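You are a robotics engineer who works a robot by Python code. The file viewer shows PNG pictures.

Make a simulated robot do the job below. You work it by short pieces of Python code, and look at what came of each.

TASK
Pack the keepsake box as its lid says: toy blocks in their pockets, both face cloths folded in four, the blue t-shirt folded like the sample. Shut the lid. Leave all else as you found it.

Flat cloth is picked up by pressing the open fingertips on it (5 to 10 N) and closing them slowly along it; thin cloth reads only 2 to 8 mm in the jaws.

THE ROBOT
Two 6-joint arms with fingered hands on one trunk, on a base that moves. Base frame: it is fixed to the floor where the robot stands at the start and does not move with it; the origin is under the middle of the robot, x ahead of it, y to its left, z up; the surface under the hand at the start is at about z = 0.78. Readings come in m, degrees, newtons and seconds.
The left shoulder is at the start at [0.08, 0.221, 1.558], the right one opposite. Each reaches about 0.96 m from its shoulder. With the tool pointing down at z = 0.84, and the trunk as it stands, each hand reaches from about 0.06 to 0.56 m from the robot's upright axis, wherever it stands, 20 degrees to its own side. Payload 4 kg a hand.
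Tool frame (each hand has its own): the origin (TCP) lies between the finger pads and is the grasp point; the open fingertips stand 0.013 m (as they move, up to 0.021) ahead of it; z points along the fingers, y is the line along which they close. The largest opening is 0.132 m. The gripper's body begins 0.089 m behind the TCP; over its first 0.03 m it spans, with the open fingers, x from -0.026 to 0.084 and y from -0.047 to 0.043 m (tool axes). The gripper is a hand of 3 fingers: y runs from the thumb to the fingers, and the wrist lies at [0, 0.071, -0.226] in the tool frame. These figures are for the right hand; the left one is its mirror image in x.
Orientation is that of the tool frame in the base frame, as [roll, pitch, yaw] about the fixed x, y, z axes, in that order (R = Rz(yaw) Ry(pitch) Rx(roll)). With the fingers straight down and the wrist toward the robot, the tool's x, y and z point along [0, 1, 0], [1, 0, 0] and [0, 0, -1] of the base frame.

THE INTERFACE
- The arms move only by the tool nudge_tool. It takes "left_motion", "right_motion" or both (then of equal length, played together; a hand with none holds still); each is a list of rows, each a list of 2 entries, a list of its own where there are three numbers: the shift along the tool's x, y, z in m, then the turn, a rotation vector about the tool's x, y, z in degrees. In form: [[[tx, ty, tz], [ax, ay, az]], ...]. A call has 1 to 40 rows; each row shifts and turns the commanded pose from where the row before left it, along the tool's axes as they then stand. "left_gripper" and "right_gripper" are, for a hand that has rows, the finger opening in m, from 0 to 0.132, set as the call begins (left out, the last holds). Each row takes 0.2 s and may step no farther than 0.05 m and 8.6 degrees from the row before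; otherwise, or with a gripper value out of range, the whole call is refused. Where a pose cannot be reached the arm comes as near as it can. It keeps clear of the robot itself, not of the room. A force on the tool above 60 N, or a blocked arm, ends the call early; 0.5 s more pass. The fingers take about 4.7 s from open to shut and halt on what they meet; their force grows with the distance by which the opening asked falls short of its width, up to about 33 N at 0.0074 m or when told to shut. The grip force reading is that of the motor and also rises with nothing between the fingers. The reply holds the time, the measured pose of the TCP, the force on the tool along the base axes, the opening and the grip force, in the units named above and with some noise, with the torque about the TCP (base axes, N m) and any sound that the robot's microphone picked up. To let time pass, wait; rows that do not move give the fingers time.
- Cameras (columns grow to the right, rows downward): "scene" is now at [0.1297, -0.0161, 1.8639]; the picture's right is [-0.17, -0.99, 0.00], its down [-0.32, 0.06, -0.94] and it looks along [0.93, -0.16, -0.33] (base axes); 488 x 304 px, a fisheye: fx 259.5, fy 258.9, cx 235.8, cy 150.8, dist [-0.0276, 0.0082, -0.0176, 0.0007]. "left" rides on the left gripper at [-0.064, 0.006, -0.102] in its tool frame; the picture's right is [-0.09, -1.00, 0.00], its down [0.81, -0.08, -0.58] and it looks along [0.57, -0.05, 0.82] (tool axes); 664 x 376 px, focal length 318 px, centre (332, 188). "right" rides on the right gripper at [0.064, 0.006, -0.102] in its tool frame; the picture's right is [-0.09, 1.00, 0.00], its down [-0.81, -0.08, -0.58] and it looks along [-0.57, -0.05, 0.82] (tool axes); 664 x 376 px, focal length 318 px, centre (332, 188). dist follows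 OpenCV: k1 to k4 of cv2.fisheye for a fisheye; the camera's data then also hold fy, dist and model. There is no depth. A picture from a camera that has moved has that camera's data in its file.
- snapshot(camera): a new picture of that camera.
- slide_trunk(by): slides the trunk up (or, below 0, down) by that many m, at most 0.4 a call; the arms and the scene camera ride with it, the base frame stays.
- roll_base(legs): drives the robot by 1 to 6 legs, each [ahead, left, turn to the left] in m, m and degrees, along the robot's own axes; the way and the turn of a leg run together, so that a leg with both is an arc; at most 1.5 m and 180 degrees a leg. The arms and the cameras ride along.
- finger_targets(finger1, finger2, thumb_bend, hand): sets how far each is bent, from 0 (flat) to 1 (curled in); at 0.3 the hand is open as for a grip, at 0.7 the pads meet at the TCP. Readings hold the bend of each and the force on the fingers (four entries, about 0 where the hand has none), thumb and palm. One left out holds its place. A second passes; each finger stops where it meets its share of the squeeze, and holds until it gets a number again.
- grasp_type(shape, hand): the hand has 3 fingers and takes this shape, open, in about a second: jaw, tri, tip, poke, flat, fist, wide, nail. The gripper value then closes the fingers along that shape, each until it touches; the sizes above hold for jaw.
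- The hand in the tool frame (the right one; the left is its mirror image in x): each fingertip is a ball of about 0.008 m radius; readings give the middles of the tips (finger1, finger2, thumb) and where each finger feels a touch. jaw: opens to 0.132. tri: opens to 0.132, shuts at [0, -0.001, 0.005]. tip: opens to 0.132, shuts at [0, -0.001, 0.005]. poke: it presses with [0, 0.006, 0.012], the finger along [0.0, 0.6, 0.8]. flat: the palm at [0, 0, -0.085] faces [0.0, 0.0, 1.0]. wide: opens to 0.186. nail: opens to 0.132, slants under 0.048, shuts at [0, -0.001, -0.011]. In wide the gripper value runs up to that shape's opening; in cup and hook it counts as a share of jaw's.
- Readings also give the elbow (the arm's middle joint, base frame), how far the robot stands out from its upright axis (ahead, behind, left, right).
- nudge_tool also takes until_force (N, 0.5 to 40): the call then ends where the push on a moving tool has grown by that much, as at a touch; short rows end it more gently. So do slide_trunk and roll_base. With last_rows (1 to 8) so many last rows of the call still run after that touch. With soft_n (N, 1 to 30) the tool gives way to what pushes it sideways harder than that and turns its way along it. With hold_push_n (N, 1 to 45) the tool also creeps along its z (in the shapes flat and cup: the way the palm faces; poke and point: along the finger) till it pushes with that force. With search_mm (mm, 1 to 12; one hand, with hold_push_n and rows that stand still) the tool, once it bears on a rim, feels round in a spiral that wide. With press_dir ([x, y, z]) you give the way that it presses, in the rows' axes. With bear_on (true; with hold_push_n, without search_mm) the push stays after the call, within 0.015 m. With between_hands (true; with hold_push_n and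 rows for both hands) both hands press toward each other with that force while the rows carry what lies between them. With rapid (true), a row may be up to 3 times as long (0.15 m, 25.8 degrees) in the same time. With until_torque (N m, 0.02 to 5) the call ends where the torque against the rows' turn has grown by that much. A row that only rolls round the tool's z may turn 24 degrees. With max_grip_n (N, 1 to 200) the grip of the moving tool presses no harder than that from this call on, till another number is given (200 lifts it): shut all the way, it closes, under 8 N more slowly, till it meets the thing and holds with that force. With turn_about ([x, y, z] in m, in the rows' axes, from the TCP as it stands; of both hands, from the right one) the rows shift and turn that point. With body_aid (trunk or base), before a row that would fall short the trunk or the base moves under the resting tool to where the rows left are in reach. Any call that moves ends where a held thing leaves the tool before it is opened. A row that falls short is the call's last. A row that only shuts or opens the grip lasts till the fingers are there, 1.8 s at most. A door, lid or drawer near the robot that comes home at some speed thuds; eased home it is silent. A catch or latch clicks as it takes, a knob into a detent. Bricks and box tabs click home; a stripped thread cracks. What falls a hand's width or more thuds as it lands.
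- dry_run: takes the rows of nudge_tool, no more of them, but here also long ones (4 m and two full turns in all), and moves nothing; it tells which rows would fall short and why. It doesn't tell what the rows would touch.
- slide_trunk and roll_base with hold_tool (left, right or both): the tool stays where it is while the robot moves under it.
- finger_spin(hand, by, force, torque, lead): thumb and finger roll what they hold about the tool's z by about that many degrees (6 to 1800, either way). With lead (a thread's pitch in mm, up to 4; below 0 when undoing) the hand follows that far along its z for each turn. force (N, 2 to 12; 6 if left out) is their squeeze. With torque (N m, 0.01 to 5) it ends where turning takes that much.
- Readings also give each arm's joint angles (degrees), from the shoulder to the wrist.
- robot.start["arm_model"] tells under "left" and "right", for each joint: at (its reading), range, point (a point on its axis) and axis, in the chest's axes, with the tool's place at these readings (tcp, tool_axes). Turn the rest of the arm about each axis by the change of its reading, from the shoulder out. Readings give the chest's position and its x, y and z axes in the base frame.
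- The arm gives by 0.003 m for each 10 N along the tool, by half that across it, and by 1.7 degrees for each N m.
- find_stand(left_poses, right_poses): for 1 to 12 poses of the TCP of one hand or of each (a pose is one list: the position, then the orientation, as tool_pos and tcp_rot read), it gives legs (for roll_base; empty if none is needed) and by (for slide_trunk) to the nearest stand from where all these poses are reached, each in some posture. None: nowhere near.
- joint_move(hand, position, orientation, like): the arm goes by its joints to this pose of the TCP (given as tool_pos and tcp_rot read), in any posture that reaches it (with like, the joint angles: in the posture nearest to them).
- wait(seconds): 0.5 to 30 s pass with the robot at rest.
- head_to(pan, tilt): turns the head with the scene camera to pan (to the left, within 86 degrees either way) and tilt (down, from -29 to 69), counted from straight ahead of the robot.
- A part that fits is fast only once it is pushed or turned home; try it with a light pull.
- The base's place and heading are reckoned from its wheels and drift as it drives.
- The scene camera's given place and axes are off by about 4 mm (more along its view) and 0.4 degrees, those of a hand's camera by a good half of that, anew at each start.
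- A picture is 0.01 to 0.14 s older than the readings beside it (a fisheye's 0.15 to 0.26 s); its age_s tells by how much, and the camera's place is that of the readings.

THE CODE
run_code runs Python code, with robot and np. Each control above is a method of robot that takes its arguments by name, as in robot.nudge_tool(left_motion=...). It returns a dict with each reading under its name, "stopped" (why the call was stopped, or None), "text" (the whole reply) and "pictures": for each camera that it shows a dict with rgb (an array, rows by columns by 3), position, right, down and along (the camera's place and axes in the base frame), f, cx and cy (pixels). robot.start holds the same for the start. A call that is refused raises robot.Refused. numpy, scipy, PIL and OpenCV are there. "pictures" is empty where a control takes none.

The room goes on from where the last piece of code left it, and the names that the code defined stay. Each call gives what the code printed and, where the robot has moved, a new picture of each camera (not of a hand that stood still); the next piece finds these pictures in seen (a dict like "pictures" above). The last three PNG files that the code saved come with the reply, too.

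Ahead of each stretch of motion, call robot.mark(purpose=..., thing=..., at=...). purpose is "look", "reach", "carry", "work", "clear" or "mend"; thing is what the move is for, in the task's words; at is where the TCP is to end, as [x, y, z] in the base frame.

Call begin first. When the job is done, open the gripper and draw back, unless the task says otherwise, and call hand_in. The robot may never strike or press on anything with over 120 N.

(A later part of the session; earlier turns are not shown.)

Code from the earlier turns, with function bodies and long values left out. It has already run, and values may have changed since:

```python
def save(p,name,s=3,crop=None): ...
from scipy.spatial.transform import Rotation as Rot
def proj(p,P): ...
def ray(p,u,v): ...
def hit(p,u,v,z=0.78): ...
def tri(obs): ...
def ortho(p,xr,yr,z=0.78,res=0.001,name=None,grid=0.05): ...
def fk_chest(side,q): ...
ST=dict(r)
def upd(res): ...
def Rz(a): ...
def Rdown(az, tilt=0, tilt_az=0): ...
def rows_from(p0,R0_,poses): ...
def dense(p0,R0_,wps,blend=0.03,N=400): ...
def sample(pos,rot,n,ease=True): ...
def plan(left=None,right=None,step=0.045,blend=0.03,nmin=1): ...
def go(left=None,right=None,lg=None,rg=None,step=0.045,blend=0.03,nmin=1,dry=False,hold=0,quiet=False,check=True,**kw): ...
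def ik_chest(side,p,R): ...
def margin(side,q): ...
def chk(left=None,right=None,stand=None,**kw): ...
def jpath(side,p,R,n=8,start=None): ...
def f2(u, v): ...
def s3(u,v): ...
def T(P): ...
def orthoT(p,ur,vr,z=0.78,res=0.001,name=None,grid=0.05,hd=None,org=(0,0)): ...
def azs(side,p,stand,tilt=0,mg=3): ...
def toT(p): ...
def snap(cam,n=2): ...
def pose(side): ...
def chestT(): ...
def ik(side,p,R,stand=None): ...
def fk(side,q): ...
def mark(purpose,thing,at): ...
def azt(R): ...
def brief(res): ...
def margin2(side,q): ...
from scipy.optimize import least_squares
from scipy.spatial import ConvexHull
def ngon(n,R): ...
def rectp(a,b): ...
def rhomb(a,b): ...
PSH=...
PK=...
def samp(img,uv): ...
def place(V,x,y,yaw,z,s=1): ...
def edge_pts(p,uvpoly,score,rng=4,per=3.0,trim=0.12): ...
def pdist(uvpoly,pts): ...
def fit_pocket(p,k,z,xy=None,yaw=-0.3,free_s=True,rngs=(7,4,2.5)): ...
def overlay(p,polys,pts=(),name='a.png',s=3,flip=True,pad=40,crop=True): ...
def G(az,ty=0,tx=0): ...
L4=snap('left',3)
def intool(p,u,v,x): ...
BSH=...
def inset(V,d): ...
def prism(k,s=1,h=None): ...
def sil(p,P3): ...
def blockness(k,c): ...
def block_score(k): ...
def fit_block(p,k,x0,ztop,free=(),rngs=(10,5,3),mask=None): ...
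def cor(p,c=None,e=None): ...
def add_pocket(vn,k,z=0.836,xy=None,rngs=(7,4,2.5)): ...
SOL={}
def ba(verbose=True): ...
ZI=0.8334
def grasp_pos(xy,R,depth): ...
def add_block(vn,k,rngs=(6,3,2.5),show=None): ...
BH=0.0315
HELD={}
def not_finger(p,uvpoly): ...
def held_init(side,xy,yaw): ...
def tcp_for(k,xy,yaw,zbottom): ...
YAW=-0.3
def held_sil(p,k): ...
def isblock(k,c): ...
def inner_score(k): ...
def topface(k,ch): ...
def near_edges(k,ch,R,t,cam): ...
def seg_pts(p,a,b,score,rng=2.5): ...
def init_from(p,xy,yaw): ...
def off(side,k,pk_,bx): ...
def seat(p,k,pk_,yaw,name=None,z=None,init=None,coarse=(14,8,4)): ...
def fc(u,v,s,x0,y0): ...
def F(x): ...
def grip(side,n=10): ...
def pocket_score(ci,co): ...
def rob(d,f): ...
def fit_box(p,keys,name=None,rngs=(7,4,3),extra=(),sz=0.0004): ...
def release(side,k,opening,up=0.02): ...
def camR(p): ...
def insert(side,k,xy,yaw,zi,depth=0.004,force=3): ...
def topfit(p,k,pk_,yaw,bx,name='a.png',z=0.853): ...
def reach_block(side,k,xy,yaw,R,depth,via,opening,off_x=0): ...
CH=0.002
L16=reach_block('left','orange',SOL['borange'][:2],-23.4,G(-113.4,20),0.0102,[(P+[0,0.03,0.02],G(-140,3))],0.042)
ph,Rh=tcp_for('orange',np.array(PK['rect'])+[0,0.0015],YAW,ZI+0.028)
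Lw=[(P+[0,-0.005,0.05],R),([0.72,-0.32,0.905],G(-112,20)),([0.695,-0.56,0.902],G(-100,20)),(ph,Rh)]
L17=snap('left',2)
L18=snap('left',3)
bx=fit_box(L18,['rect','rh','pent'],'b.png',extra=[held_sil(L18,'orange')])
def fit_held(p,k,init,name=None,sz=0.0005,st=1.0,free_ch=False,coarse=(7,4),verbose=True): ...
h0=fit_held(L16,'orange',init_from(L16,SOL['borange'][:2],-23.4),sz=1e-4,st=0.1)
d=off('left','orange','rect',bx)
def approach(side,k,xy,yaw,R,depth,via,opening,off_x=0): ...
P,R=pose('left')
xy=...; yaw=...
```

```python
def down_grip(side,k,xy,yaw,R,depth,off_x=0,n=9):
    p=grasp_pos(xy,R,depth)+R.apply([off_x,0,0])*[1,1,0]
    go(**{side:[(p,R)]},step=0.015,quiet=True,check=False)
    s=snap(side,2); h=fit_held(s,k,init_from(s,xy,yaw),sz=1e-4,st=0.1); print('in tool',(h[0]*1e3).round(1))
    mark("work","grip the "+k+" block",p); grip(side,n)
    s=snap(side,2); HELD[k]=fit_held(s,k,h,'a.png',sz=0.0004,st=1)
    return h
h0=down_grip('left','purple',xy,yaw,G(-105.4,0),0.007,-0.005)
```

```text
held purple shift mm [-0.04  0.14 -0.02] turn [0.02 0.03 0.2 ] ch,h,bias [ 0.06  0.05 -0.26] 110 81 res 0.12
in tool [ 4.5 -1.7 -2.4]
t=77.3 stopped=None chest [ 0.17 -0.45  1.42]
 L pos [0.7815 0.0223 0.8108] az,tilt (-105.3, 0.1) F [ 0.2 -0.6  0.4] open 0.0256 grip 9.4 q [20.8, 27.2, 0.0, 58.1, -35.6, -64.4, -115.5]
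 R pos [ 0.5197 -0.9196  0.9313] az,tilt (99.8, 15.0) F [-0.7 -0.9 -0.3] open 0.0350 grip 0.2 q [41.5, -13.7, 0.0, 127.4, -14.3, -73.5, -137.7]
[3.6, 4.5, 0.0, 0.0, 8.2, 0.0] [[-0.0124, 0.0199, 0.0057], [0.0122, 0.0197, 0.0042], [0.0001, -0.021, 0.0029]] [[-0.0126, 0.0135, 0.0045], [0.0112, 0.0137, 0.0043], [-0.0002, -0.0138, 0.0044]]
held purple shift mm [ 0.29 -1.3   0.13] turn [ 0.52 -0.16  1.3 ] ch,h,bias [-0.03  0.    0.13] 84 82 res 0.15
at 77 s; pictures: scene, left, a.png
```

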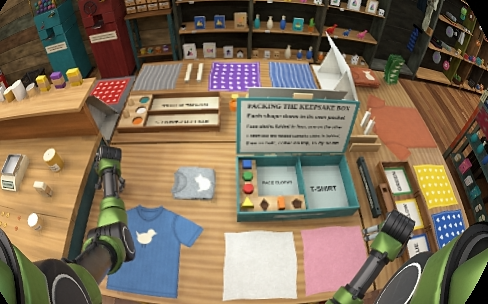

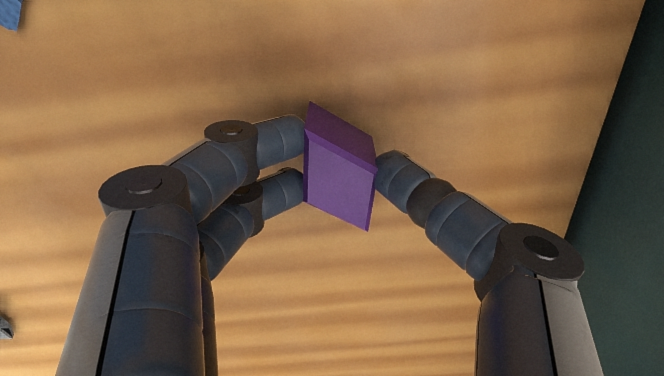

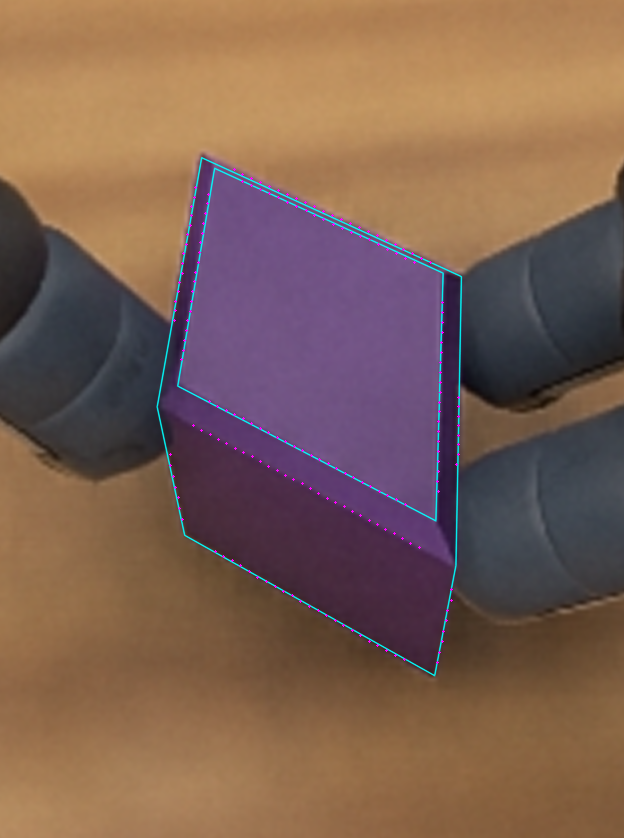

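```python
P,R=pose('left')
ph,Rh=tcp_for('purple',np.array(PK['rh'])+[-0.001,0.0005],YAW,ZI+0.03); print(ph,azt(Rh))
Lw=[(P+[0,-0.005,0.05],R),([0.73,-0.28,0.905],G(-118,0)),([0.695,-0.52,0.904],Rh),(ph,Rh)]
chk(Lw)
mark("carry","purple diamond block",ph)
go(Lw,hold=1)
L21=snap('left',3)
HELD['purple']=fit_held(L21,'purple',HELD['purple'],sz=0.0003,name='a.png')
bx=fit_box(L21,['rh','pent'],'b.png',extra=[held_sil(L21,'purple')]); off('left','purple','rh',bx)
```

```text
[ 0.68811151 -0.57009016  0.89239705] (-123.6, 0.6)
left margins [47, 41, 37, 34, 31, 27, 24, 21, 19, 16, 14, 13, 12, 11, 12, 12] end [ -44.   30.    0.   67.  -40. -102.  -86.]
t=81.5 stopped=None chest [ 0.169 -0.452  1.42 ]
 L pos [ 0.6856 -0.5714  0.8936] az,tilt (-123.7, 0.4) F [0.  0.  0.1] open 0.0253 grip 9.1 q [-44.2, 29.0, 0.0, 69.1, -40.0, -103.3, -86.1]
 R pos [ 0.5195 -0.9209  0.9306] az,tilt (99.8, 15.1) F [-0.8 -0.9 -0.3] open 0.0350 grip 0.1 q [41.5, -13.7, 0.0, 127.4, -14.3, -73.5, -137.7]
held purple shift mm [-0.61  0.15  0.09] turn [ 1.01  0.33 -0.33] ch,h,bias [-0.03  0.04  0.12] 84 81 res 0.11
box shift mm [-0.43  1.33  0.02] yaw 0.0 {'rh': 34, 'pent': 0} res 0.1
offset mm [-3.67 -1.44 31.3 ] block rot [ 1.   0.  -0.7]
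at 82 s; pictures: scene, left, a.png, b.png
```

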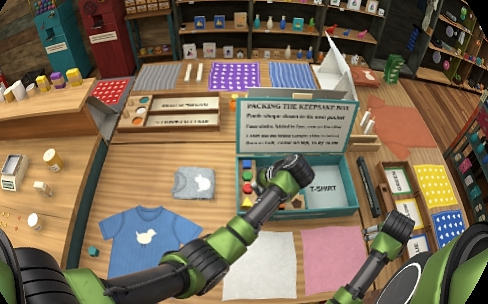

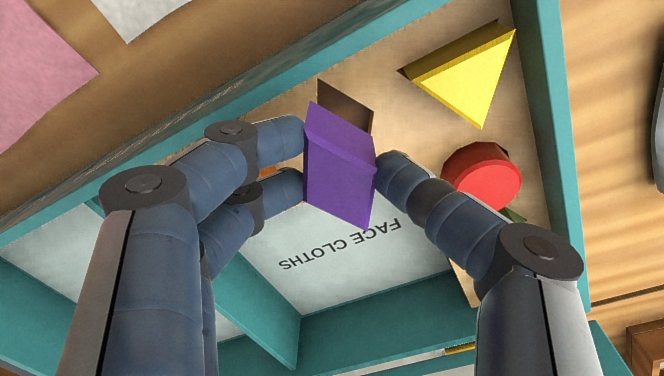

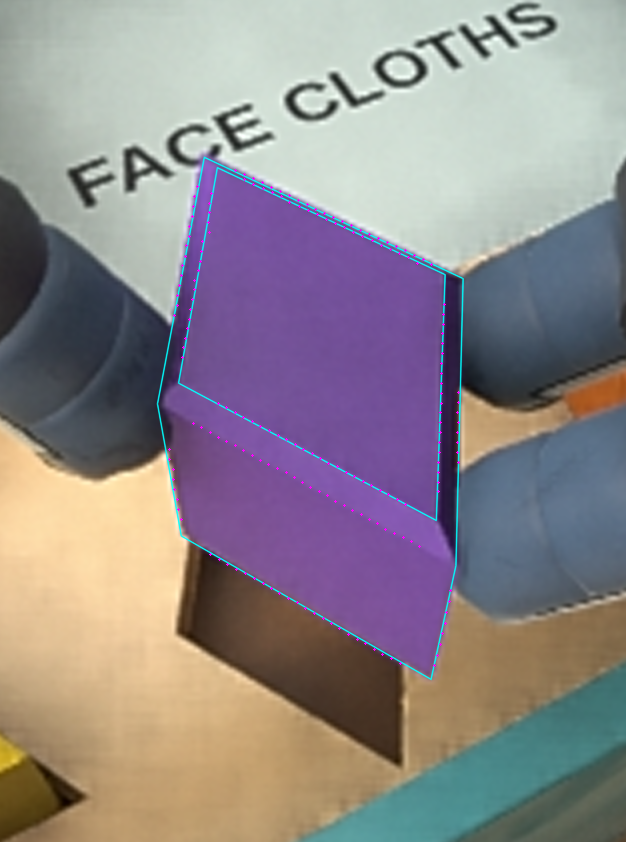

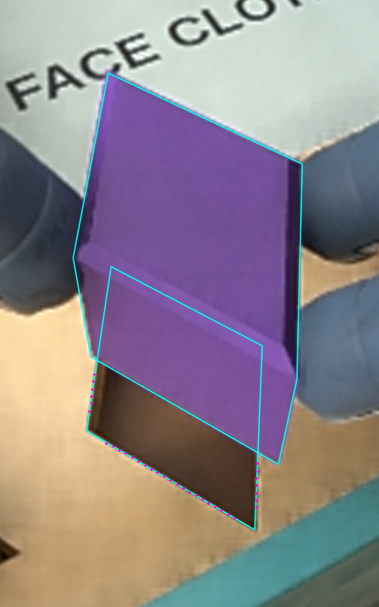

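```python
L22=insert('left','purple',bx[0]['rh'],bx[1],bx[2],depth=0.002)
d=off('left','purple','rh',bx)
if np.hypot(*d[:2])<0.0015 and d[2]<0.0015:
    release('left','purple',0.0325)
    L23=snap('left',2); topfit(L23,'purple','rh',0,bx,'b.png')
```

```text
t=83.4 stopped=None chest [ 0.169 -0.452  1.42 ]
 L pos [ 0.6892 -0.5679  0.8605] az,tilt (-123.2, 1.4) F [-0.1 -0.4  2. ] open 0.0253 grip 8.9 q [-43.4, 28.8, 0.0, 64.1, -38.5, -98.6, -82.6]
 R pos [ 0.5196 -0.9208  0.9307] az,tilt (99.8, 15.1) F [-0.9 -0.5 -0.1] open 0.0350 grip 0.1 q [41.5, -13.7, 0.0, 127.4, -14.3, -73.5, -137.7]
held purple shift mm [ 0.15 -0.14  0.14] turn [ 0.02 -0.16  0.29] ch,h,bias [-0.02 -0.    0.02] 82 74 res 0.13
[0.63, 0.63, 0.62] [3.9, 4.4, 0.0, 0.1, 8.2, 0.0]
offset mm [ 0.07  1.42 -1.63] block rot [0. 0. 0.]
t=84.6 stopped=None chest [ 0.169 -0.452  1.42 ]
 L pos [ 0.6887 -0.5676  0.8788] az,tilt (-123.2, 1.4) F [-0.6  0.2 -0.3] open 0.0325 grip 0.3 q [-43.4, 28.6, 0.0, 67.4, -38.9, -101.2, -84.7]
 R pos [ 0.5196 -0.9208  0.9306] az,tilt (99.8, 15.1) F [-1.  -0.5 -0.2] open 0.0350 grip 0.0 q [41.5, -13.6, 0.0, 127.4, -14.3, -73.5, -137.7]
at 85 s; pictures: scene, left, a.png, b.png
```

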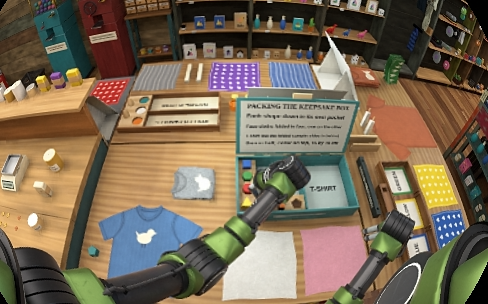

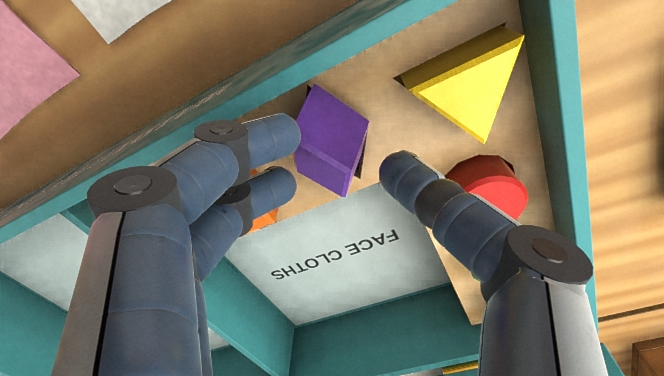

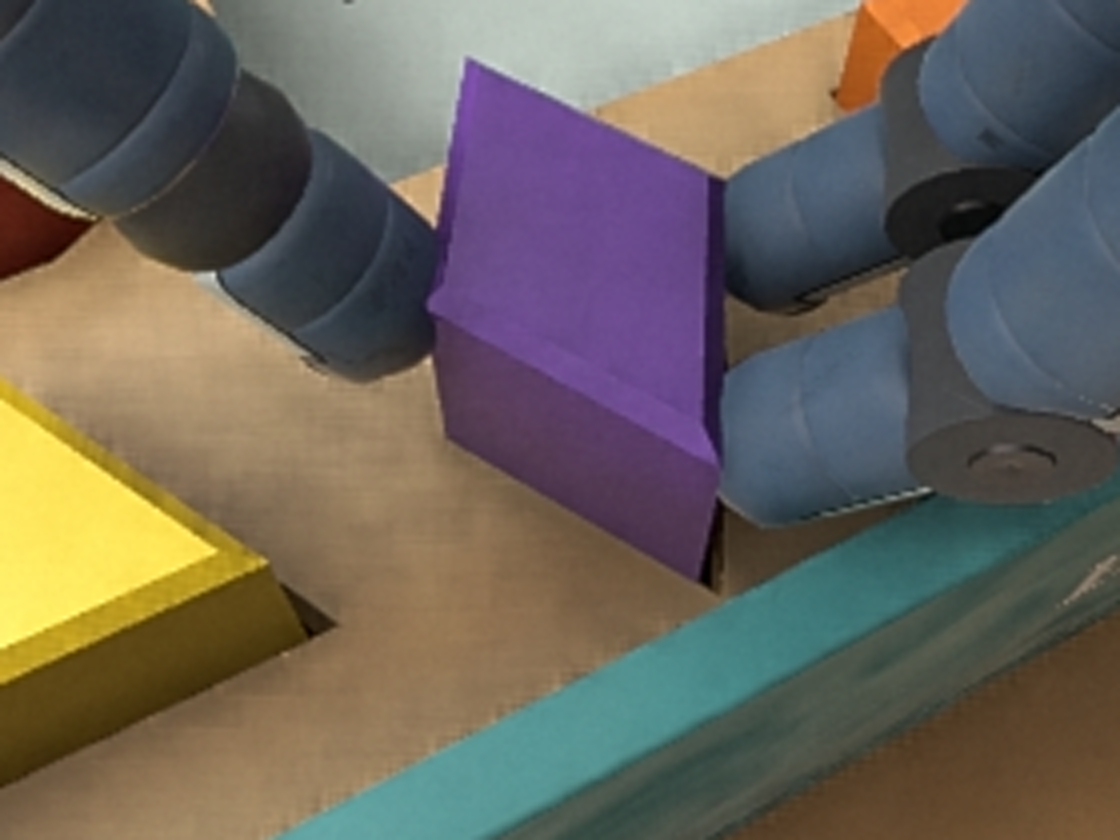

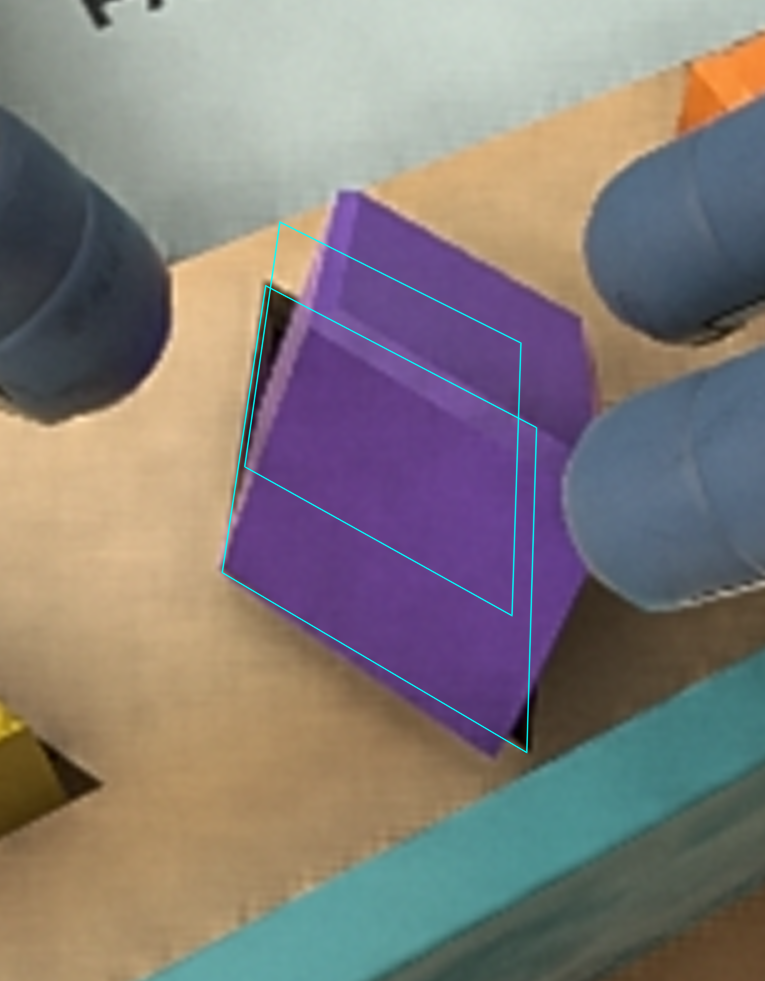

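```python
L23=snap('left',4)
im=L23['rgb'][::-1,::-1].astype(float); im=(255*(im/255)**0.7).astype(np.uint8)
save(im,'a.png',8,(280,165,400,300))
```

```text
at 85 s; pictures: a.png
```

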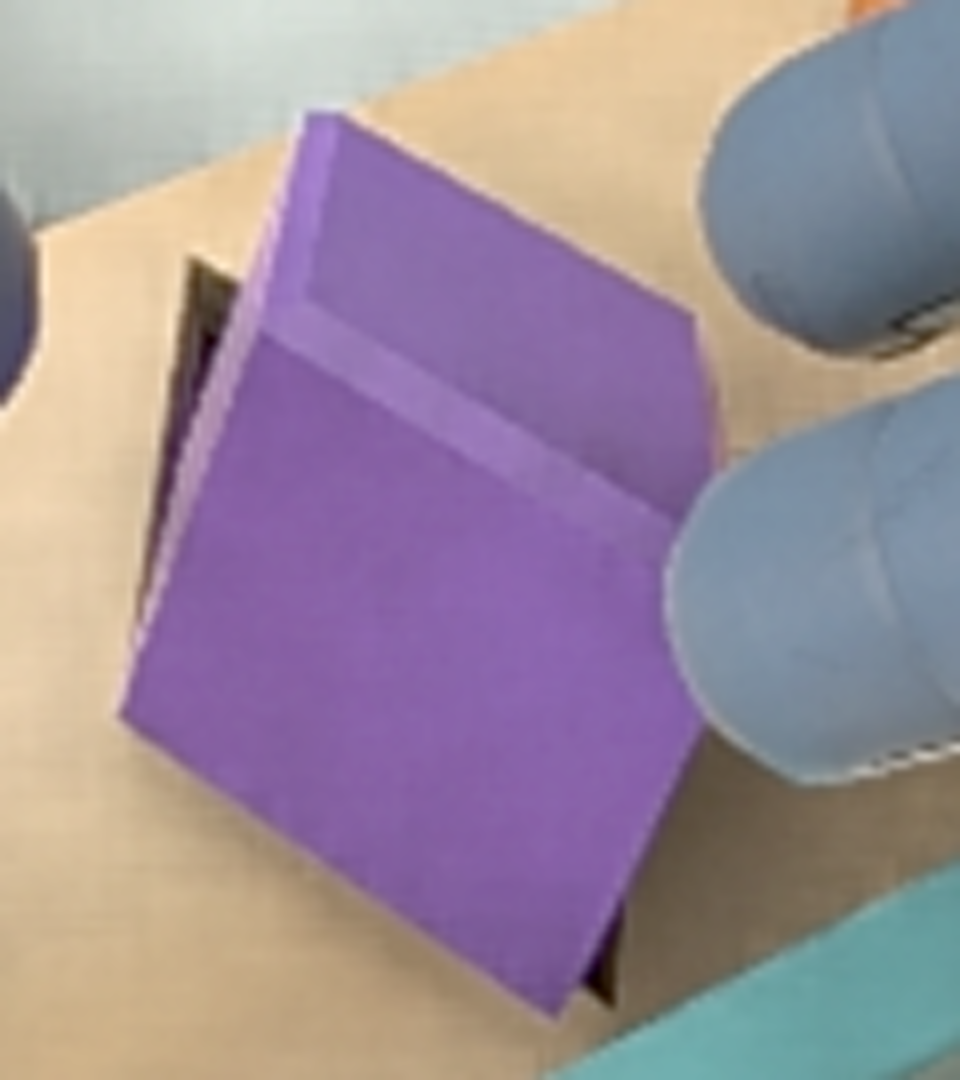

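```python
c=cor(L23); M=prism('purple')
ob={0:(338,113),1:(310,304),3:(697,316),4:(309,113),5:(259,328),9:(119,714),10:(556,1021)}
def F(x):
    W=Rot.from_rotvec(np.radians(x[3:])).apply(M)+x[:3]; uv=proj(c,W)
    return np.concatenate([uv[i]-fc(*q,8,280,165) for i,q in ob.items()])
s=least_squares(F,[0.70,-0.58,0.857,20,10,0]); print(s.x.round(4),s.fun.round(1))
Qp=Rot.from_rotvec(np.radians(s.x[3:])); tp=s.x[:3]; W=Qp.apply(M)+tp
print(((W-[*bx[0]['rh'],ZI])*1e3).round(1)); print('up',Qp.apply([0,0,1]))
print([((hit(c,*fc(u,v,8,280,165),ZI)-[*bx[0]['rh'],ZI])*1e3).round(1) for u,v in((189,256),(614,1010))])
P,R=pose('left'); print([((P+R.apply(t)-[*bx[0]['rh'],ZI])*1e3).round(1) for t in ST['left_fingertips']])
```

```text
[ 0.6969 -0.5822  0.8553 29.7591 16.8864 -4.145 ] [-0.4 -0.2  0.4  0.2 -0.1 -0.4  0.3  0.2 -0.1 -0.4  0.5  0.3 -0.5  0.3]
[[ 25.8 -10.4  15.1]
 [  5.8   1.9  28.8]
 [-18.4 -10.7  28.7]
 [  1.7 -23.   15. ]
 [ 28.9  -9.4  12.3]
 [  5.6   4.9  28.2]
 [-22.5  -9.7  28.2]
 [  0.8 -24.   12.3]
 [ 21.8   4.4 -10.5]
 [ -1.5  18.7   5.5]
 [-29.7   4.    5.5]
 [ -6.3 -10.3 -10.5]
 [ 17.7   5.3 -11. ]
 [ -2.4  17.6   2.7]
 [-26.6   5.    2.7]
 [ -6.5  -7.2 -11. ]]
up [ 0.25904019 -0.49897412  0.82699638]
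[array([29.7, -0.4,  0. ]), array([-29.4,  -0.2,   0. ])]
[array([-27.7,  -9.9,  41. ]), array([ -7.4, -22.5,  39.7]), array([ 7.9, 24.3, 41.8])]
at 85 s; pictures: none, as the robot has not moved
```

```python
def intool_c(p,u,v,x): return intool(cor(p),u,v,x)
print('y=.024',intool_c(L23,222,131,-0.0215),intool_c(L23,133,185,-0.0235),intool_c(L23,547,248,-0.0125),intool_c(L23,438,203,0))
print('y=.020',intool_c(L21,231,130,-0.0215),intool_c(L21,145,184,-0.0235),intool_c(L21,540,246,-0.0125),intool_c(L21,431,202,0))
print('y=.037',intool_c(L4,*f2(961,489),-0.0215),intool_c(L4,*f2(1132,368),-0.0235))
print(Qp.apply([-0.527,-0.85,0]))
```

```text
y=.024 [-0.0215  0.0379 -0.0152] [-0.0235  0.0472 -0.0478] [-0.0125 -0.0504 -0.0466] [ 0.     -0.0351 -0.014 ]
y=.020 [-0.0215  0.0356 -0.0138] [-0.0235  0.045  -0.0471] [-0.0125 -0.0489 -0.0457] [ 0.     -0.0327 -0.0134]
y=.037 [-0.0215  0.0483 -0.0176] [-0.0235  0.0522 -0.051 ]
[-0.62442537 -0.73987292 -0.25081872]
at 85 s; pictures: none, as the robot has not moved
```

```python
Hh=ConvexHull(prism('purple')); EQ=np.unique(Hh.equations.round(6),axis=0)
ctr0=np.array([*bx[0]['rh'],ZI])
def finger_pts(y,x,sg):
    tip=np.array([x,sg*y,0.005 if sg>0 else 0.004]); dip=np.array([x,sg*(0.0356+(y-0.02)*0.66 if sg>0 else 0.033+(y-0.02)*0.66),-0.015]); pip=np.array([x,sg*0.048,-0.048])
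    return np.vstack([tip+(dip-tip)*t for t in np.linspace(0,1,6)]+[dip+(pip-dip)*t for t in(0.3,0.6)]),np.r_[np.linspace(0.008,0.0095,6),0.01,0.011]
def sdbox(P,lo,hi):
    d=np.maximum(np.array(lo)-P,P-np.array(hi)); return np.linalg.norm(np.maximum(d,0),axis=1)+np.minimum(d.max(1),0)
def clear(P,r_):
    Q=P-ctr0
    d=np.minimum.reduce([sdbox(Q,[-0.0425,-1,-1],[-0.0343,1,0.0226]),Q[:,2],sdbox(Q,[-0.023,-0.072,-1],[0.023,-0.049,0.0205]),np.hypot(np.maximum(np.hypot(Q[:,0]-0.0634,Q[:,1]-0.056)-0.019,0),np.maximum(Q[:,2]-0.0205,0)),sdbox(Q,[-0.013,0.04,-1],[0.0,0.08,0.0205])])
    return (d-r_).min()
from scipy.spatial import cKDTree
rng_=np.random.default_rng(0); SP=[]
for sx in Hh.simplices:
    a,b,c_=Hh.points[sx]; n=max(30,int(np.linalg.norm(np.cross(b-a,c_-a))/2/1e-7)); w=rng_.dirichlet([1,1,1],n); SP.append(w@np.array([a,b,c_]))
SP=np.vstack(SP); KD=cKDTree(SP)
nf=np.array([-0.527,-0.85,0]); nf/=np.linalg.norm(nf)
def sim(P,R):
    out=[]
    for x,sg in((-0.012,1),(0.012,1),(0,-1)):
        ys=np.arange(0.034,0.008,-0.0005); T_=np.c_[np.full(len(ys),x),sg*ys,np.full(len(ys),0.0045)]
        Bp=Qp.inv().apply(P+R.apply(T_)-tp); d,i=KD.query(Bp); j=np.argmax(d<0.0075)
        if d[j]>=0.0075 or j==0: return None
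        n=(Bp[j]-SP[i[j]])/d[j]; out.append((x,sg,ys[j],np.degrees(np.arccos(np.clip(n@nf*sg,-1,1))),SP[i[j]]))
    return out
res_=[]
for az in (-135,-130,-125):
  for ty in (-30,-22,-15,-8,0):
    for tx in (-15,-8,0,8,15):
      R=G(az,ty,tx)
      if R.apply([0,1,0])[2]>0.01: continue
      for dx in (-0.008,-0.006,-0.004,-0.002):
        for dep in (0.005,0.007,0.009,0.012):
          P=tp+Qp.apply(np.array([0.85,-0.527,0])*dx+[0,0,-dep])-R.apply([0,0,0.0045])
          o=sim(P,R)
          if o is None or max(q[3] for q in o)>15: continue
          c1=min(clear(P+R.apply(finger_pts(y+0.003,x,sg)[0]),finger_pts(y,x,sg)[1]) for x,sg,y,_,_ in o)
          Ri=Qp.inv()*R; Pi=Qp.inv().apply(P-tp)+ctr0+[0,0,BH-0.002]
          c2=min(clear(Pi+Ri.apply(finger_pts(y+0.001,x,sg)[0]),finger_pts(y,x,sg)[1]) for x,sg,y,_,_ in o)
          res_.append((round(min(c1,c2)*1e3,1),round(c1*1e3,1),round(c2*1e3,1),az,ty,tx,dx,dep,[int(q[3]) for q in o],[round(q[4][2]*1e3) for q in o],int(margin2('left',ik('left',P,R))),int(margin2('left',ik('left',P,R,(0.17,-0.57,-1.1,1.42)))),int(margin2('left',ik('left',Pi,Ri,(0.17,-0.57,-1.1,1.42))))))
res_.sort(key=lambda t:-t[0])
for t in res_[:25]: print(t)
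```

```text
(np.float64(-1.0), np.float64(-0.7), np.float64(-1.0), -135, -30, 0, -0.004, 0.005, [4, 8, 0], [-2, -2, -9], -99, 15, 24)
(np.float64(-1.1), np.float64(-0.6), np.float64(-1.1), -130, -30, 0, -0.008, 0.005, [14, 14, 1], [-2, -2, -10], -99, 13, 21)
(np.float64(-1.1), np.float64(-1.1), np.float64(0.4), -130, -22, 0, -0.002, 0.007, [0, 12, 0], [-4, -2, -12], -99, 14, 27)
(np.float64(-1.1), np.float64(-0.6), np.float64(-1.1), -125, -30, 0, -0.008, 0.007, [6, 6, 0], [-2, -2, -13], -99, 12, 19)
(np.float64(-1.2), np.float64(-1.2), np.float64(0.9), -130, -30, 0, -0.004, 0.005, [13, 14, 0], [-2, -2, -10], -99, 13, 21)
(np.float64(-1.2), np.float64(-0.6), np.float64(-1.2), -130, -22, 0, -0.004, 0.007, [1, 12, 0], [-4, -2, -12], -99, 13, 27)
(np.float64(-1.2), np.float64(-1.2), np.float64(-1.1), -130, -15, 0, -0.002, 0.009, [1, 8, 0], [-7, -2, -14], 4, 15, 33)
(np.float64(-1.2), np.float64(-1.2), np.float64(0.1), -125, -22, 0, -0.004, 0.009, [1, 4, 1], [-5, -2, -15], -99, 11, 24)
(np.float64(-1.3), np.float64(-1.3), np.float64(-0.1), -125, -15, 0, -0.002, 0.012, [2, 0, 1], [-9, -3, -18], -3, 13, 30)
(np.float64(-1.4), np.float64(-1.4), np.float64(-1.4), -135, -22, 0, -0.002, 0.007, [1, 5, 1], [-5, -2, -11], -99, 16, 30)
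(np.float64(-1.4), np.float64(-1.4), np.float64(0.1), -125, -30, 0, -0.006, 0.007, [6, 6, 1], [-2, -2, -13], -99, 10, 19)
(np.float64(-1.5), np.float64(-1.5), np.float64(-1.1), -125, -22, 0, -0.004, 0.012, [1, 0, 0], [-8, -4, -18], -99, 12, 25)
(np.float64(-1.6), np.float64(-1.6), np.float64(-0.2), -130, -22, 0, -0.002, 0.009, [1, 1, 0], [-6, -2, -14], -99, 14, 27)
(np.float64(-1.6), np.float64(-0.8), np.float64(-1.6), -125, -22, 0, -0.006, 0.009, [2, 4, 2], [-5, -2, -15], -99, 11, 24)
(np.float64(-1.7), np.float64(-1.1), np.float64(-1.7), -130, -30, 0, -0.006, 0.007, [1, 0, 0], [-2, -2, -12], -99, 14, 21)
(np.float64(-1.7), np.float64(-1.6), np.float64(-1.7), -130, -22, 0, -0.004, 0.009, [1, 1, 1], [-6, -2, -14], -99, 14, 27)
(np.float64(-1.7), np.float64(-1.7), np.float64(-1.3), -125, -22, 8, -0.008, 0.005, [2, 14, 1], [-4, -2, -8], -99, 10, 21)
(np.float64(-1.8), np.float64(-1.8), np.float64(0.3), -135, -30, 0, -0.002, 0.005, [5, 8, 1], [-2, -2, -9], -99, 16, 24)
(np.float64(-1.8), np.float64(-1.8), np.float64(-1.1), -125, -30, 0, -0.006, 0.009, [1, 0, 2], [-3, -3, -15], -99, 10, 19)
(np.float64(-1.8), np.float64(-1.8), np.float64(-1.8), -125, -15, 0, -0.004, 0.012, [2, 0, 0], [-10, -3, -18], 0, 13, 30)
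(np.float64(-1.9), np.float64(-1.9), np.float64(-0.4), -130, -30, 0, -0.004, 0.007, [2, 1, 0], [-2, -2, -12], -99, 13, 22)
(np.float64(-1.9), np.float64(-1.9), np.float64(-1.4), -125, -15, 8, -0.006, 0.007, [0, 11, 0], [-7, -2, -10], -99, 11, 26)
(np.float64(-1.9), np.float64(-1.9), np.float64(-1.3), -125, -8, 0, -0.002, 0.012, [1, 4, 1], [-11, -2, -18], 18, 15, 36)
(np.float64(-2.0), np.float64(-1.5), np.float64(-2.0), -135, -30, 0, -0.006, 0.005, [6, 7, 0], [-2, -2, -9], -99, 15, 24)
(np.float64(-2.1), np.float64(-2.1), np.float64(-1.3), -130, -30, 0, -0.004, 0.009, [1, 2, 1], [-5, -4, -14], -99, 13, 22)
at 85 s; pictures: none, as the robot has not moved
```

```python
def cblock(P,r_): return (KD.query(Qp.inv().apply(P-tp))[0]-r_).min()
def rep(P,R,ys):
    o=[]
    for (x,sg),y in zip(((-0.012,1),(0.012,1),(0,-1)),ys):
        Q,r_=finger_pts(y,x,sg); Wq=P+R.apply(Q); o.append((round(clear(Wq,r_)*1e3,1),round(cblock(Wq,r_)*1e3,1),round((Wq[0,2]-ZI)*1e3)))
    return [tuple(float(v) for v in t) for t in o]
for az,ty,dx,dep in((-128,-12,-0.002,0.011),(-128,-12,0,0.012),(-130,-14,0,0.011),(-126,-10,0,0.013)):
    R=G(az,ty); P=tp+Qp.apply(np.array([0.85,-0.527,0])*dx+[0,0,-dep])-R.apply([0,0,0.0045]); o=sim(P,R)
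    print(az,ty,dx,dep,P.round(4),[(round(q[2],4),int(q[3]),(q[4]*1e3).round(1)) for q in o],int(margin2('left',ik('left',P,R))))
    ys=[o[0][2]+0.003,o[1][2]+0.003,o[2][2]+0.006]
    for h,sx in((0,0),(0.005,0.001),(0.010,0.002),(0.015,0.003),(0.02,0.003),(0.03,0.003)):
        print('   ',h,rep(P+[0,0,h]+R.apply([sx,0,0])*[1,1,0],R,ys))
```

```text
-128 -12 -0.002 0.011 [ 0.6933 -0.5764  0.8516] [(np.float64(0.0225), 1, array([-20.9,  -3.8,  -9.8])), (np.float64(0.022), 0, array([ -1.3, -15.9,  -2. ])), (np.float64(0.022), 1, array([  7.7,  11.9, -16.1]))] 14
    0 [(-1.9, 2.4, 16.0), (0.2, 2.3, 11.0), (6.3, 5.0, 14.0)]
    0.005 [(0.4, 1.1, 21.0), (2.8, 2.3, 16.0), (11.3, 6.3, 19.0)]
    0.01 [(2.7, 0.1, 26.0), (5.4, 4.3, 21.0), (16.3, 7.6, 24.0)]
    0.015 [(5.7, 1.2, 31.0), (8.1, 6.9, 26.0), (21.3, 8.9, 29.0)]
    0.02 [(9.2, 3.6, 36.0), (11.2, 9.9, 31.0), (25.6, 10.4, 34.0)]
    0.03 [(17.7, 11.5, 46.0), (18.0, 17.1, 41.0), (30.8, 15.7, 44.0)]
-128 -12 0 0.012 [ 0.6946 -0.5768  0.8498] [(np.float64(0.0225), 0, array([-18.9,  -5. , -10.7])), (np.float64(0.022), 3, array([ -0.1, -16.6,  -3. ])), (np.float64(0.022), 1, array([  9.2,  11. , -17.3]))] 12
    0 [(-1.4, 2.4, 14.0), (-1.2, 2.3, 9.0), (4.5, 5.0, 12.0)]
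    0.005 [(1.0, 1.1, 19.0), (1.4, 1.9, 14.0), (9.5, 6.3, 17.0)]
    0.01 [(3.4, -0.1, 24.0), (4.1, 3.5, 19.0), (14.5, 7.6, 22.0)]
    0.015 [(5.8, 0.5, 29.0), (6.7, 6.1, 24.0), (19.5, 8.9, 27.0)]
    0.02 [(8.7, 2.6, 34.0), (9.7, 9.0, 29.0), (24.5, 10.2, 32.0)]
    0.03 [(16.6, 9.8, 44.0), (16.3, 16.1, 39.0), (30.5, 15.1, 42.0)]
-130 -14 0 0.011 [ 0.6949 -0.5774  0.8506] [(np.float64(0.023), 2, array([-19.6,  -4.5,  -9.9])), (np.float64(0.0215), 0, array([ -0.1, -16.7,  -2.7])), (np.float64(0.022), 0, array([  9.9,  10.5, -15.8]))] 7
    0 [(-1.2, 2.4, 15.0), (-1.2, 2.3, 9.0), (5.3, 5.0, 13.0)]
    0.005 [(1.0, 1.1, 20.0), (1.5, 2.0, 14.0), (10.3, 6.3, 18.0)]
    0.01 [(3.2, 0.1, 25.0), (4.3, 3.7, 19.0), (15.3, 7.5, 23.0)]
    0.015 [(5.9, 1.2, 30.0), (7.0, 6.3, 24.0), (20.3, 8.8, 28.0)]
    0.02 [(9.2, 3.5, 35.0), (10.0, 9.2, 29.0), (25.3, 10.4, 33.0)]
    0.03 [(17.5, 11.1, 45.0), (16.7, 16.3, 39.0), (32.3, 15.7, 43.0)]
-126 -10 0 0.013 [ 0.6942 -0.5762  0.849 ] [(np.float64(0.022), 1, array([-18.5,  -5.3, -11.8])), (np.float64(0.0225), 8, array([ -0.1, -16.6,  -3. ])), (np.float64(0.022), 1, array([  8.6,  11.4, -18.5]))] 16
    0 [(-1.5, 2.4, 13.0), (-1.3, 2.3, 9.0), (3.6, 5.0, 12.0)]
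    0.005 [(0.9, 1.1, 18.0), (1.3, 1.7, 14.0), (8.6, 6.3, 17.0)]
    0.01 [(3.3, -0.3, 23.0), (3.9, 3.3, 19.0), (13.6, 7.6, 22.0)]
    0.015 [(5.7, -0.2, 28.0), (6.5, 5.8, 24.0), (18.6, 8.9, 27.0)]
    0.02 [(8.3, 1.8, 33.0), (9.5, 8.8, 29.0), (23.6, 10.2, 32.0)]
    0.03 [(15.8, 8.6, 43.0), (15.9, 15.9, 39.0), (28.8, 14.6, 42.0)]
at 85 s; pictures: none, as the robot has not moved
```

```python
R=G(-128,-12); Pm=np.array([0.694,-0.5766,0.8515]); ex=R.apply([1,0,0])*[1,1,0]
mark("mend","purple diamond block",Pm)
go([(Pm+[0,0,0.026]+ex*0.003+R.apply([0,0.001,0]),R)],step=0.02,lg=0.036,hold=1,quiet=True)
P,_=pose('left'); print(P.round(4))
res=go([(Pm+[0,0,0.010]+ex*0.002+R.apply([0,0.001,0]),R),(Pm,R)],step=0.005,blend=0.002,until_force=3,check=False)
L24=snap('left',2); im=L24['rgb'][::-1,::-1].astype(float); save((255*(im/255)**0.8).astype(np.uint8),'a.png',4,(200,130,480,340))
print(ST['left_finger forces'],ST['left_fingertips'])
```

```text
[ 0.6962 -0.5798  0.8779]
t=87.8 stopped=None chest [ 0.17  -0.452  1.42 ]
 L pos [ 0.6946 -0.5767  0.852 ] az,tilt (-128.2, 12.2) F [-0.1  0.  -0.3] open 0.0365 grip 0.0 q [-43.7, 42.5, 0.0, 37.8, -38.8, -95.9, -86.5]
 R pos [ 0.5197 -0.9209  0.9306] az,tilt (99.8, 15.1) F [-0.8 -0.8 -0.1] open 0.0350 grip 0.0 q [41.5, -13.7, 0.0, 127.4, -14.3, -73.5, -137.7]
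[0.8, 0.0, 0.0, 0.1, 0.0, 0.1] [[-0.0117, 0.0252, 0.0052], [0.0119, 0.0261, 0.0048], [0.0003, -0.0267, 0.0045]]
at 88 s; pictures: scene, left, a.png
```

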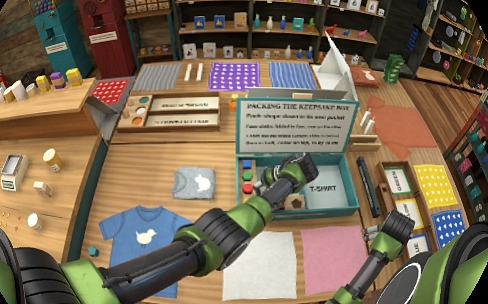

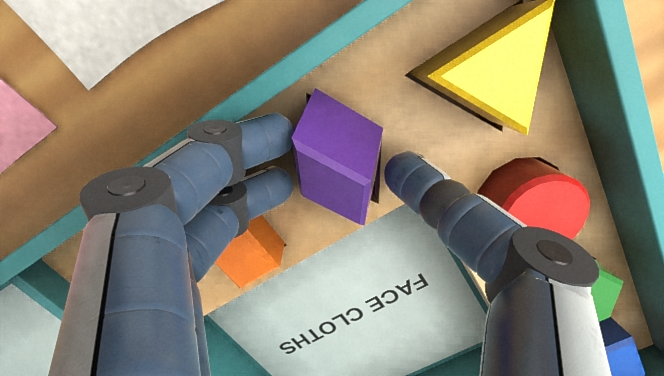

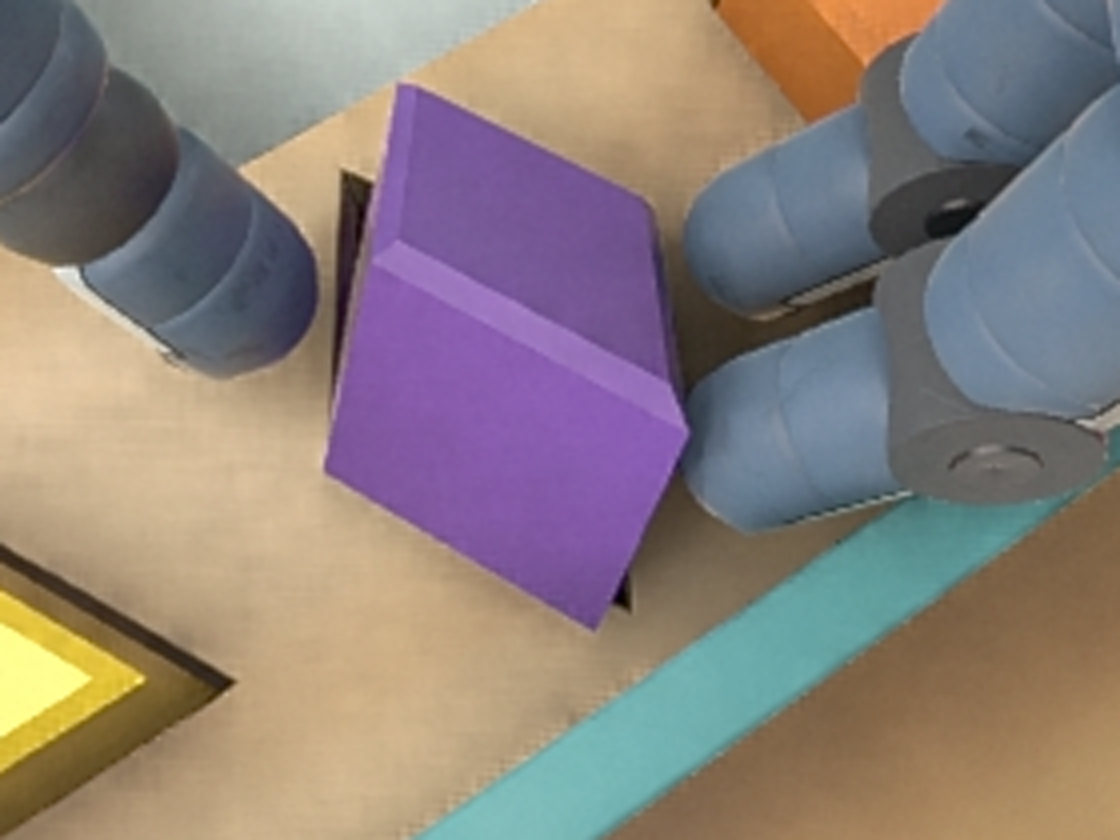

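```python
P,R=L24['tool']
h0=fit_held(L24,'purple',(R.inv().apply(tp-P),R.inv()*Qp),sz=0.001,st=2)
print('block euler',(R*h0[1]).as_rotvec(degrees=True).round(1),(P+R.apply(h0[0])).round(4))
grip('left',8)
L25=snap('left',2)
HELD['purple']=fit_held(L25,'purple',h0,'a.png',sz=0.001,st=5,coarse=(10,6,4))
```

```text
held purple shift mm [ 0.68 -0.11 -0.52] turn [-0.51  2.12 -0.04] ch,h,bias [ 0.02 -0.06  0.14] 110 72 res 0.2
block euler [29.2 18.9 -4.8] [ 0.6976 -0.5823  0.8548]
t=89.0 stopped=None chest [ 0.17  -0.452  1.42 ]
 L pos [ 0.6946 -0.5765  0.8515] az,tilt (-128.2, 12.2) F [-0.5 -0.5 -0.7] open 0.0276 grip 8.1 q [-43.7, 42.4, 0.0, 37.8, -38.8, -95.8, -86.5]
 R pos [ 0.5197 -0.9208  0.9306] az,tilt (99.8, 15.1) F [-0.8 -0.8 -0.3] open 0.0350 grip 0.0 q [41.5, -13.7, 0.0, 127.4, -14.4, -73.6, -137.7]
[2.9, 3.3, 0.1, 0.0, 6.2, 0.1] [[-0.0126, 0.022, 0.0057], [0.0118, 0.0198, 0.005], [0.0008, -0.0212, 0.0031]] [[-0.0115, 0.0146, 0.0032], [0.0109, 0.0136, 0.0041], [0.0003, -0.0152, 0.0034]]
held purple shift mm [1.08 1.13 0.86] turn [-3.89 -1.58  2.13] ch,h,bias [ 0.01 -0.05  0.69] 82 73 res 0.18
at 89 s; pictures: scene, left, a.png
```

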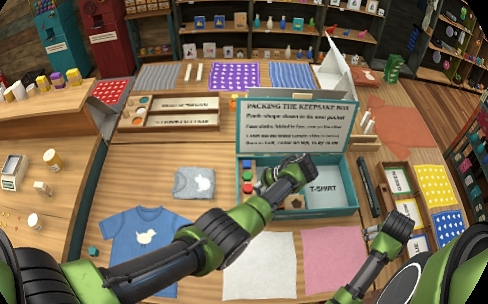

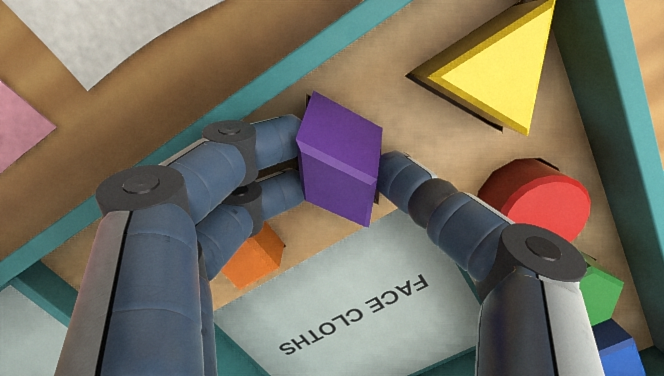

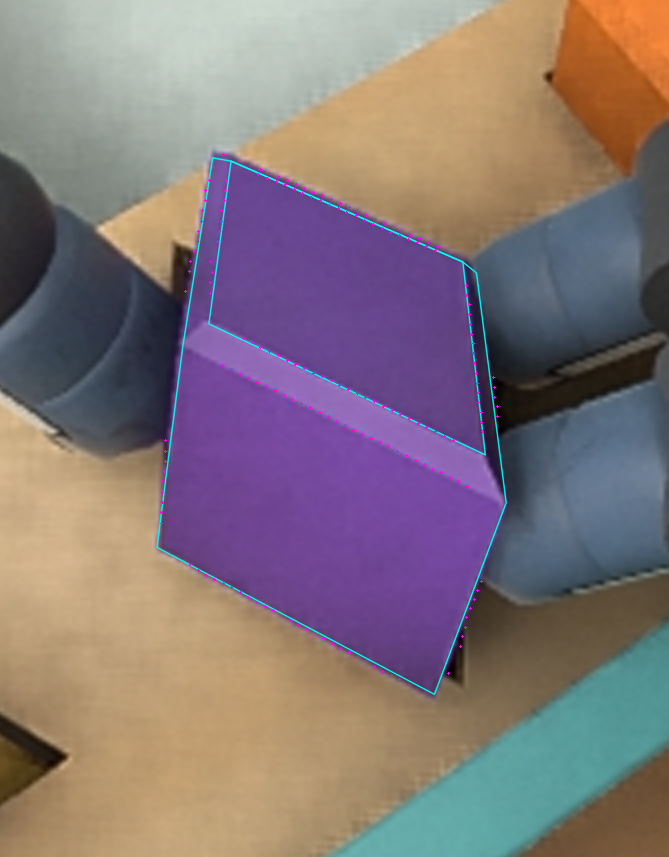

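```python
P,R=pose('left')
ph,Rh=tcp_for('purple',bx[0]['rh'],YAW,ZI+0.018); print(ph,azt(Rh))
Lw=[(P+[0.0005,0,0.016],R),(ph,Rh)]
chk(Lw,step=0.02,blend=0.008)
mark("mend","purple diamond block",ph)
go(Lw,step=0.02,blend=0.008,hold=1)
L26=snap('left',3)
HELD['purple']=fit_held(L26,'purple',HELD['purple'],'a.png',sz=0.001,st=5,coarse=(12,7,4))
bx=fit_box(L26,['rh','pent'],'b.png',extra=[held_sil(L26,'purple')]); off('left','purple','rh',bx)
print(ST['left_finger forces'],ST['left_fingertips'])
```

```text
[ 0.69051554 -0.56957119  0.87671055] (-127.8, 19.3)
left margins [18, 16, 17, 17, 18, 20, 22, 24, 26, 26] end [-41.  17.   0.  84. -32. -88. -81.]
t=91.4 stopped=None chest [ 0.169 -0.452  1.42 ]
 L pos [ 0.6899 -0.5688  0.8767] az,tilt (-127.4, 19.2) F [ 1.  -0.   0.4] open 0.0272 grip 8.1 q [-40.9, 16.8, 0.0, 84.5, -32.5, -88.8, -81.1]
 R pos [ 0.5196 -0.9208  0.9307] az,tilt (99.8, 15.1) F [-0.5 -0.8 -0.1] open 0.0350 grip 0.1 q [41.5, -13.6, 0.0, 127.3, -14.3, -73.5, -137.7]
held purple shift mm [-0.75  0.99  0.75] turn [ 0.35 -0.35 -0.6 ] ch,h,bias [0.01 0.02 0.17] 90 71 res 0.13
box shift mm [-1.    1.99 -0.04] yaw -0.18 {'rh': 43, 'pent': 11} res 0.11
offset mm [-0.9   1.34 18.77] block rot [ 0.4 -0.2 -0.6]
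[3.5, 3.1, 0.0, 0.0, 6.5, 0.0] [[-0.0121, 0.0201, 0.0052], [0.0118, 0.0198, 0.005], [0.0008, -0.0212, 0.0031]]
at 91 s; pictures: scene, left, a.png, b.png
```

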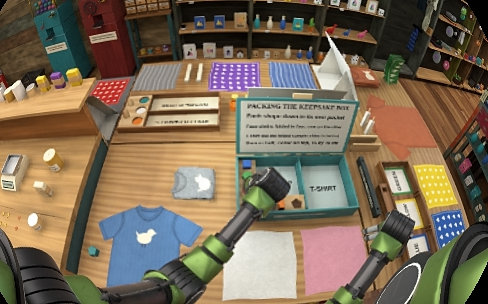

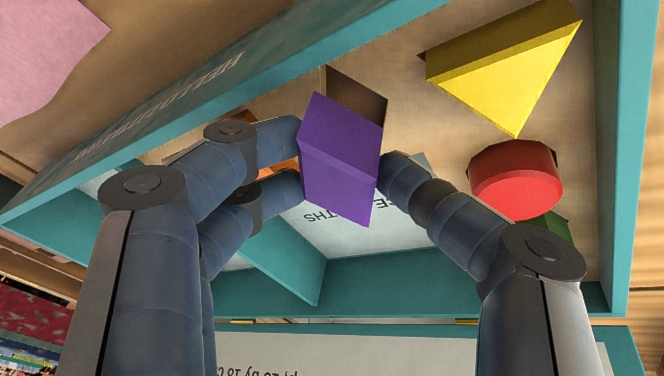

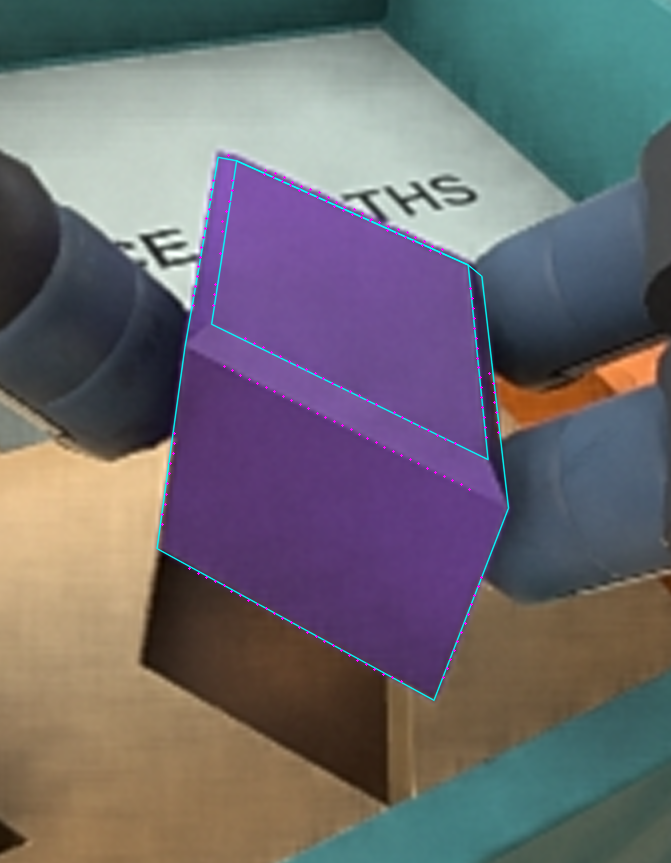

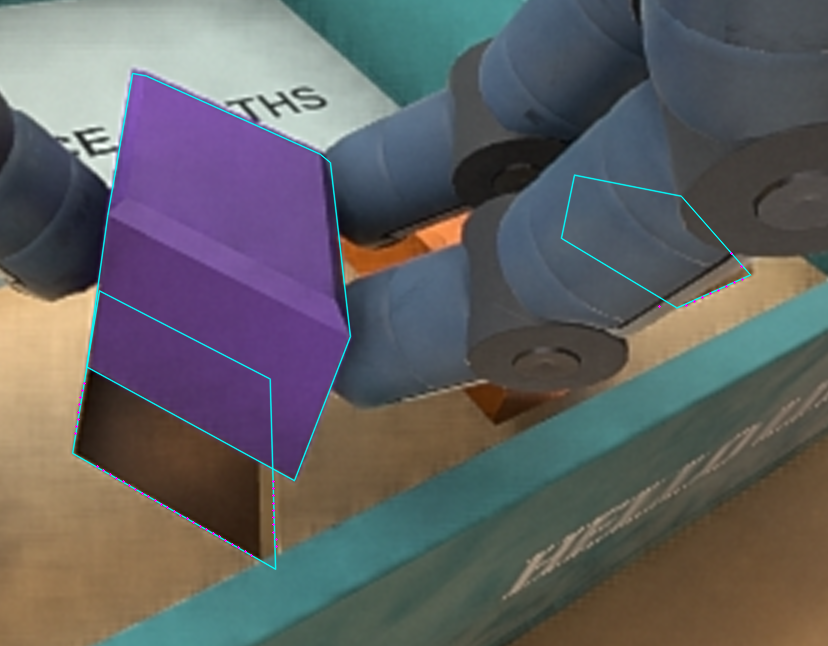

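```python
L27=insert('left','purple',bx[0]['rh'],bx[1],bx[2],depth=0.004,force=3.5)
d=off('left','purple','rh',bx)
c=cor(L27); P,R=L27['tool']; t,Q=HELD['purple']; W=(R*Q).apply(prism('purple'))+P+R.apply(t)
overlay(c,[proj(c,W[8:12]),proj(c,place(PSH['rh'],*bx[0]['rh'],YAW,bx[2]))],[],'b.png',7,pad=25)
```

```text
t=92.9 stopped=None chest [ 0.169 -0.452  1.42 ]
 L pos [ 0.6914 -0.5703  0.8549] az,tilt (-127.3, 19.7) F [ 2.6 -0.2  2.3] open 0.0274 grip 8.4 q [-40.7, 16.7, 0.0, 81.0, -32.1, -85.4, -79.0]
 R pos [ 0.5197 -0.9209  0.9307] az,tilt (99.8, 15.1) F [-0.9 -0.5 -0.1] open 0.0350 grip 0.1 q [41.5, -13.6, 0.0, 127.3, -14.3, -73.5, -137.7]
held purple shift mm [-0.13  0.32  0.13] turn [ 0.68  0.33 -0.52] ch,h,bias [-0.02  0.02  0.51] 86 60 res 0.13
[0.63, 0.63, 0.61] [6.0, 3.1, 0.1, 0.0, 6.8, 0.0]
offset mm [ 0.27  0.25 -2.89] block rot [ 0.5  0.2 -0.9]
at 93 s; pictures: scene, left, a.png, b.png
```

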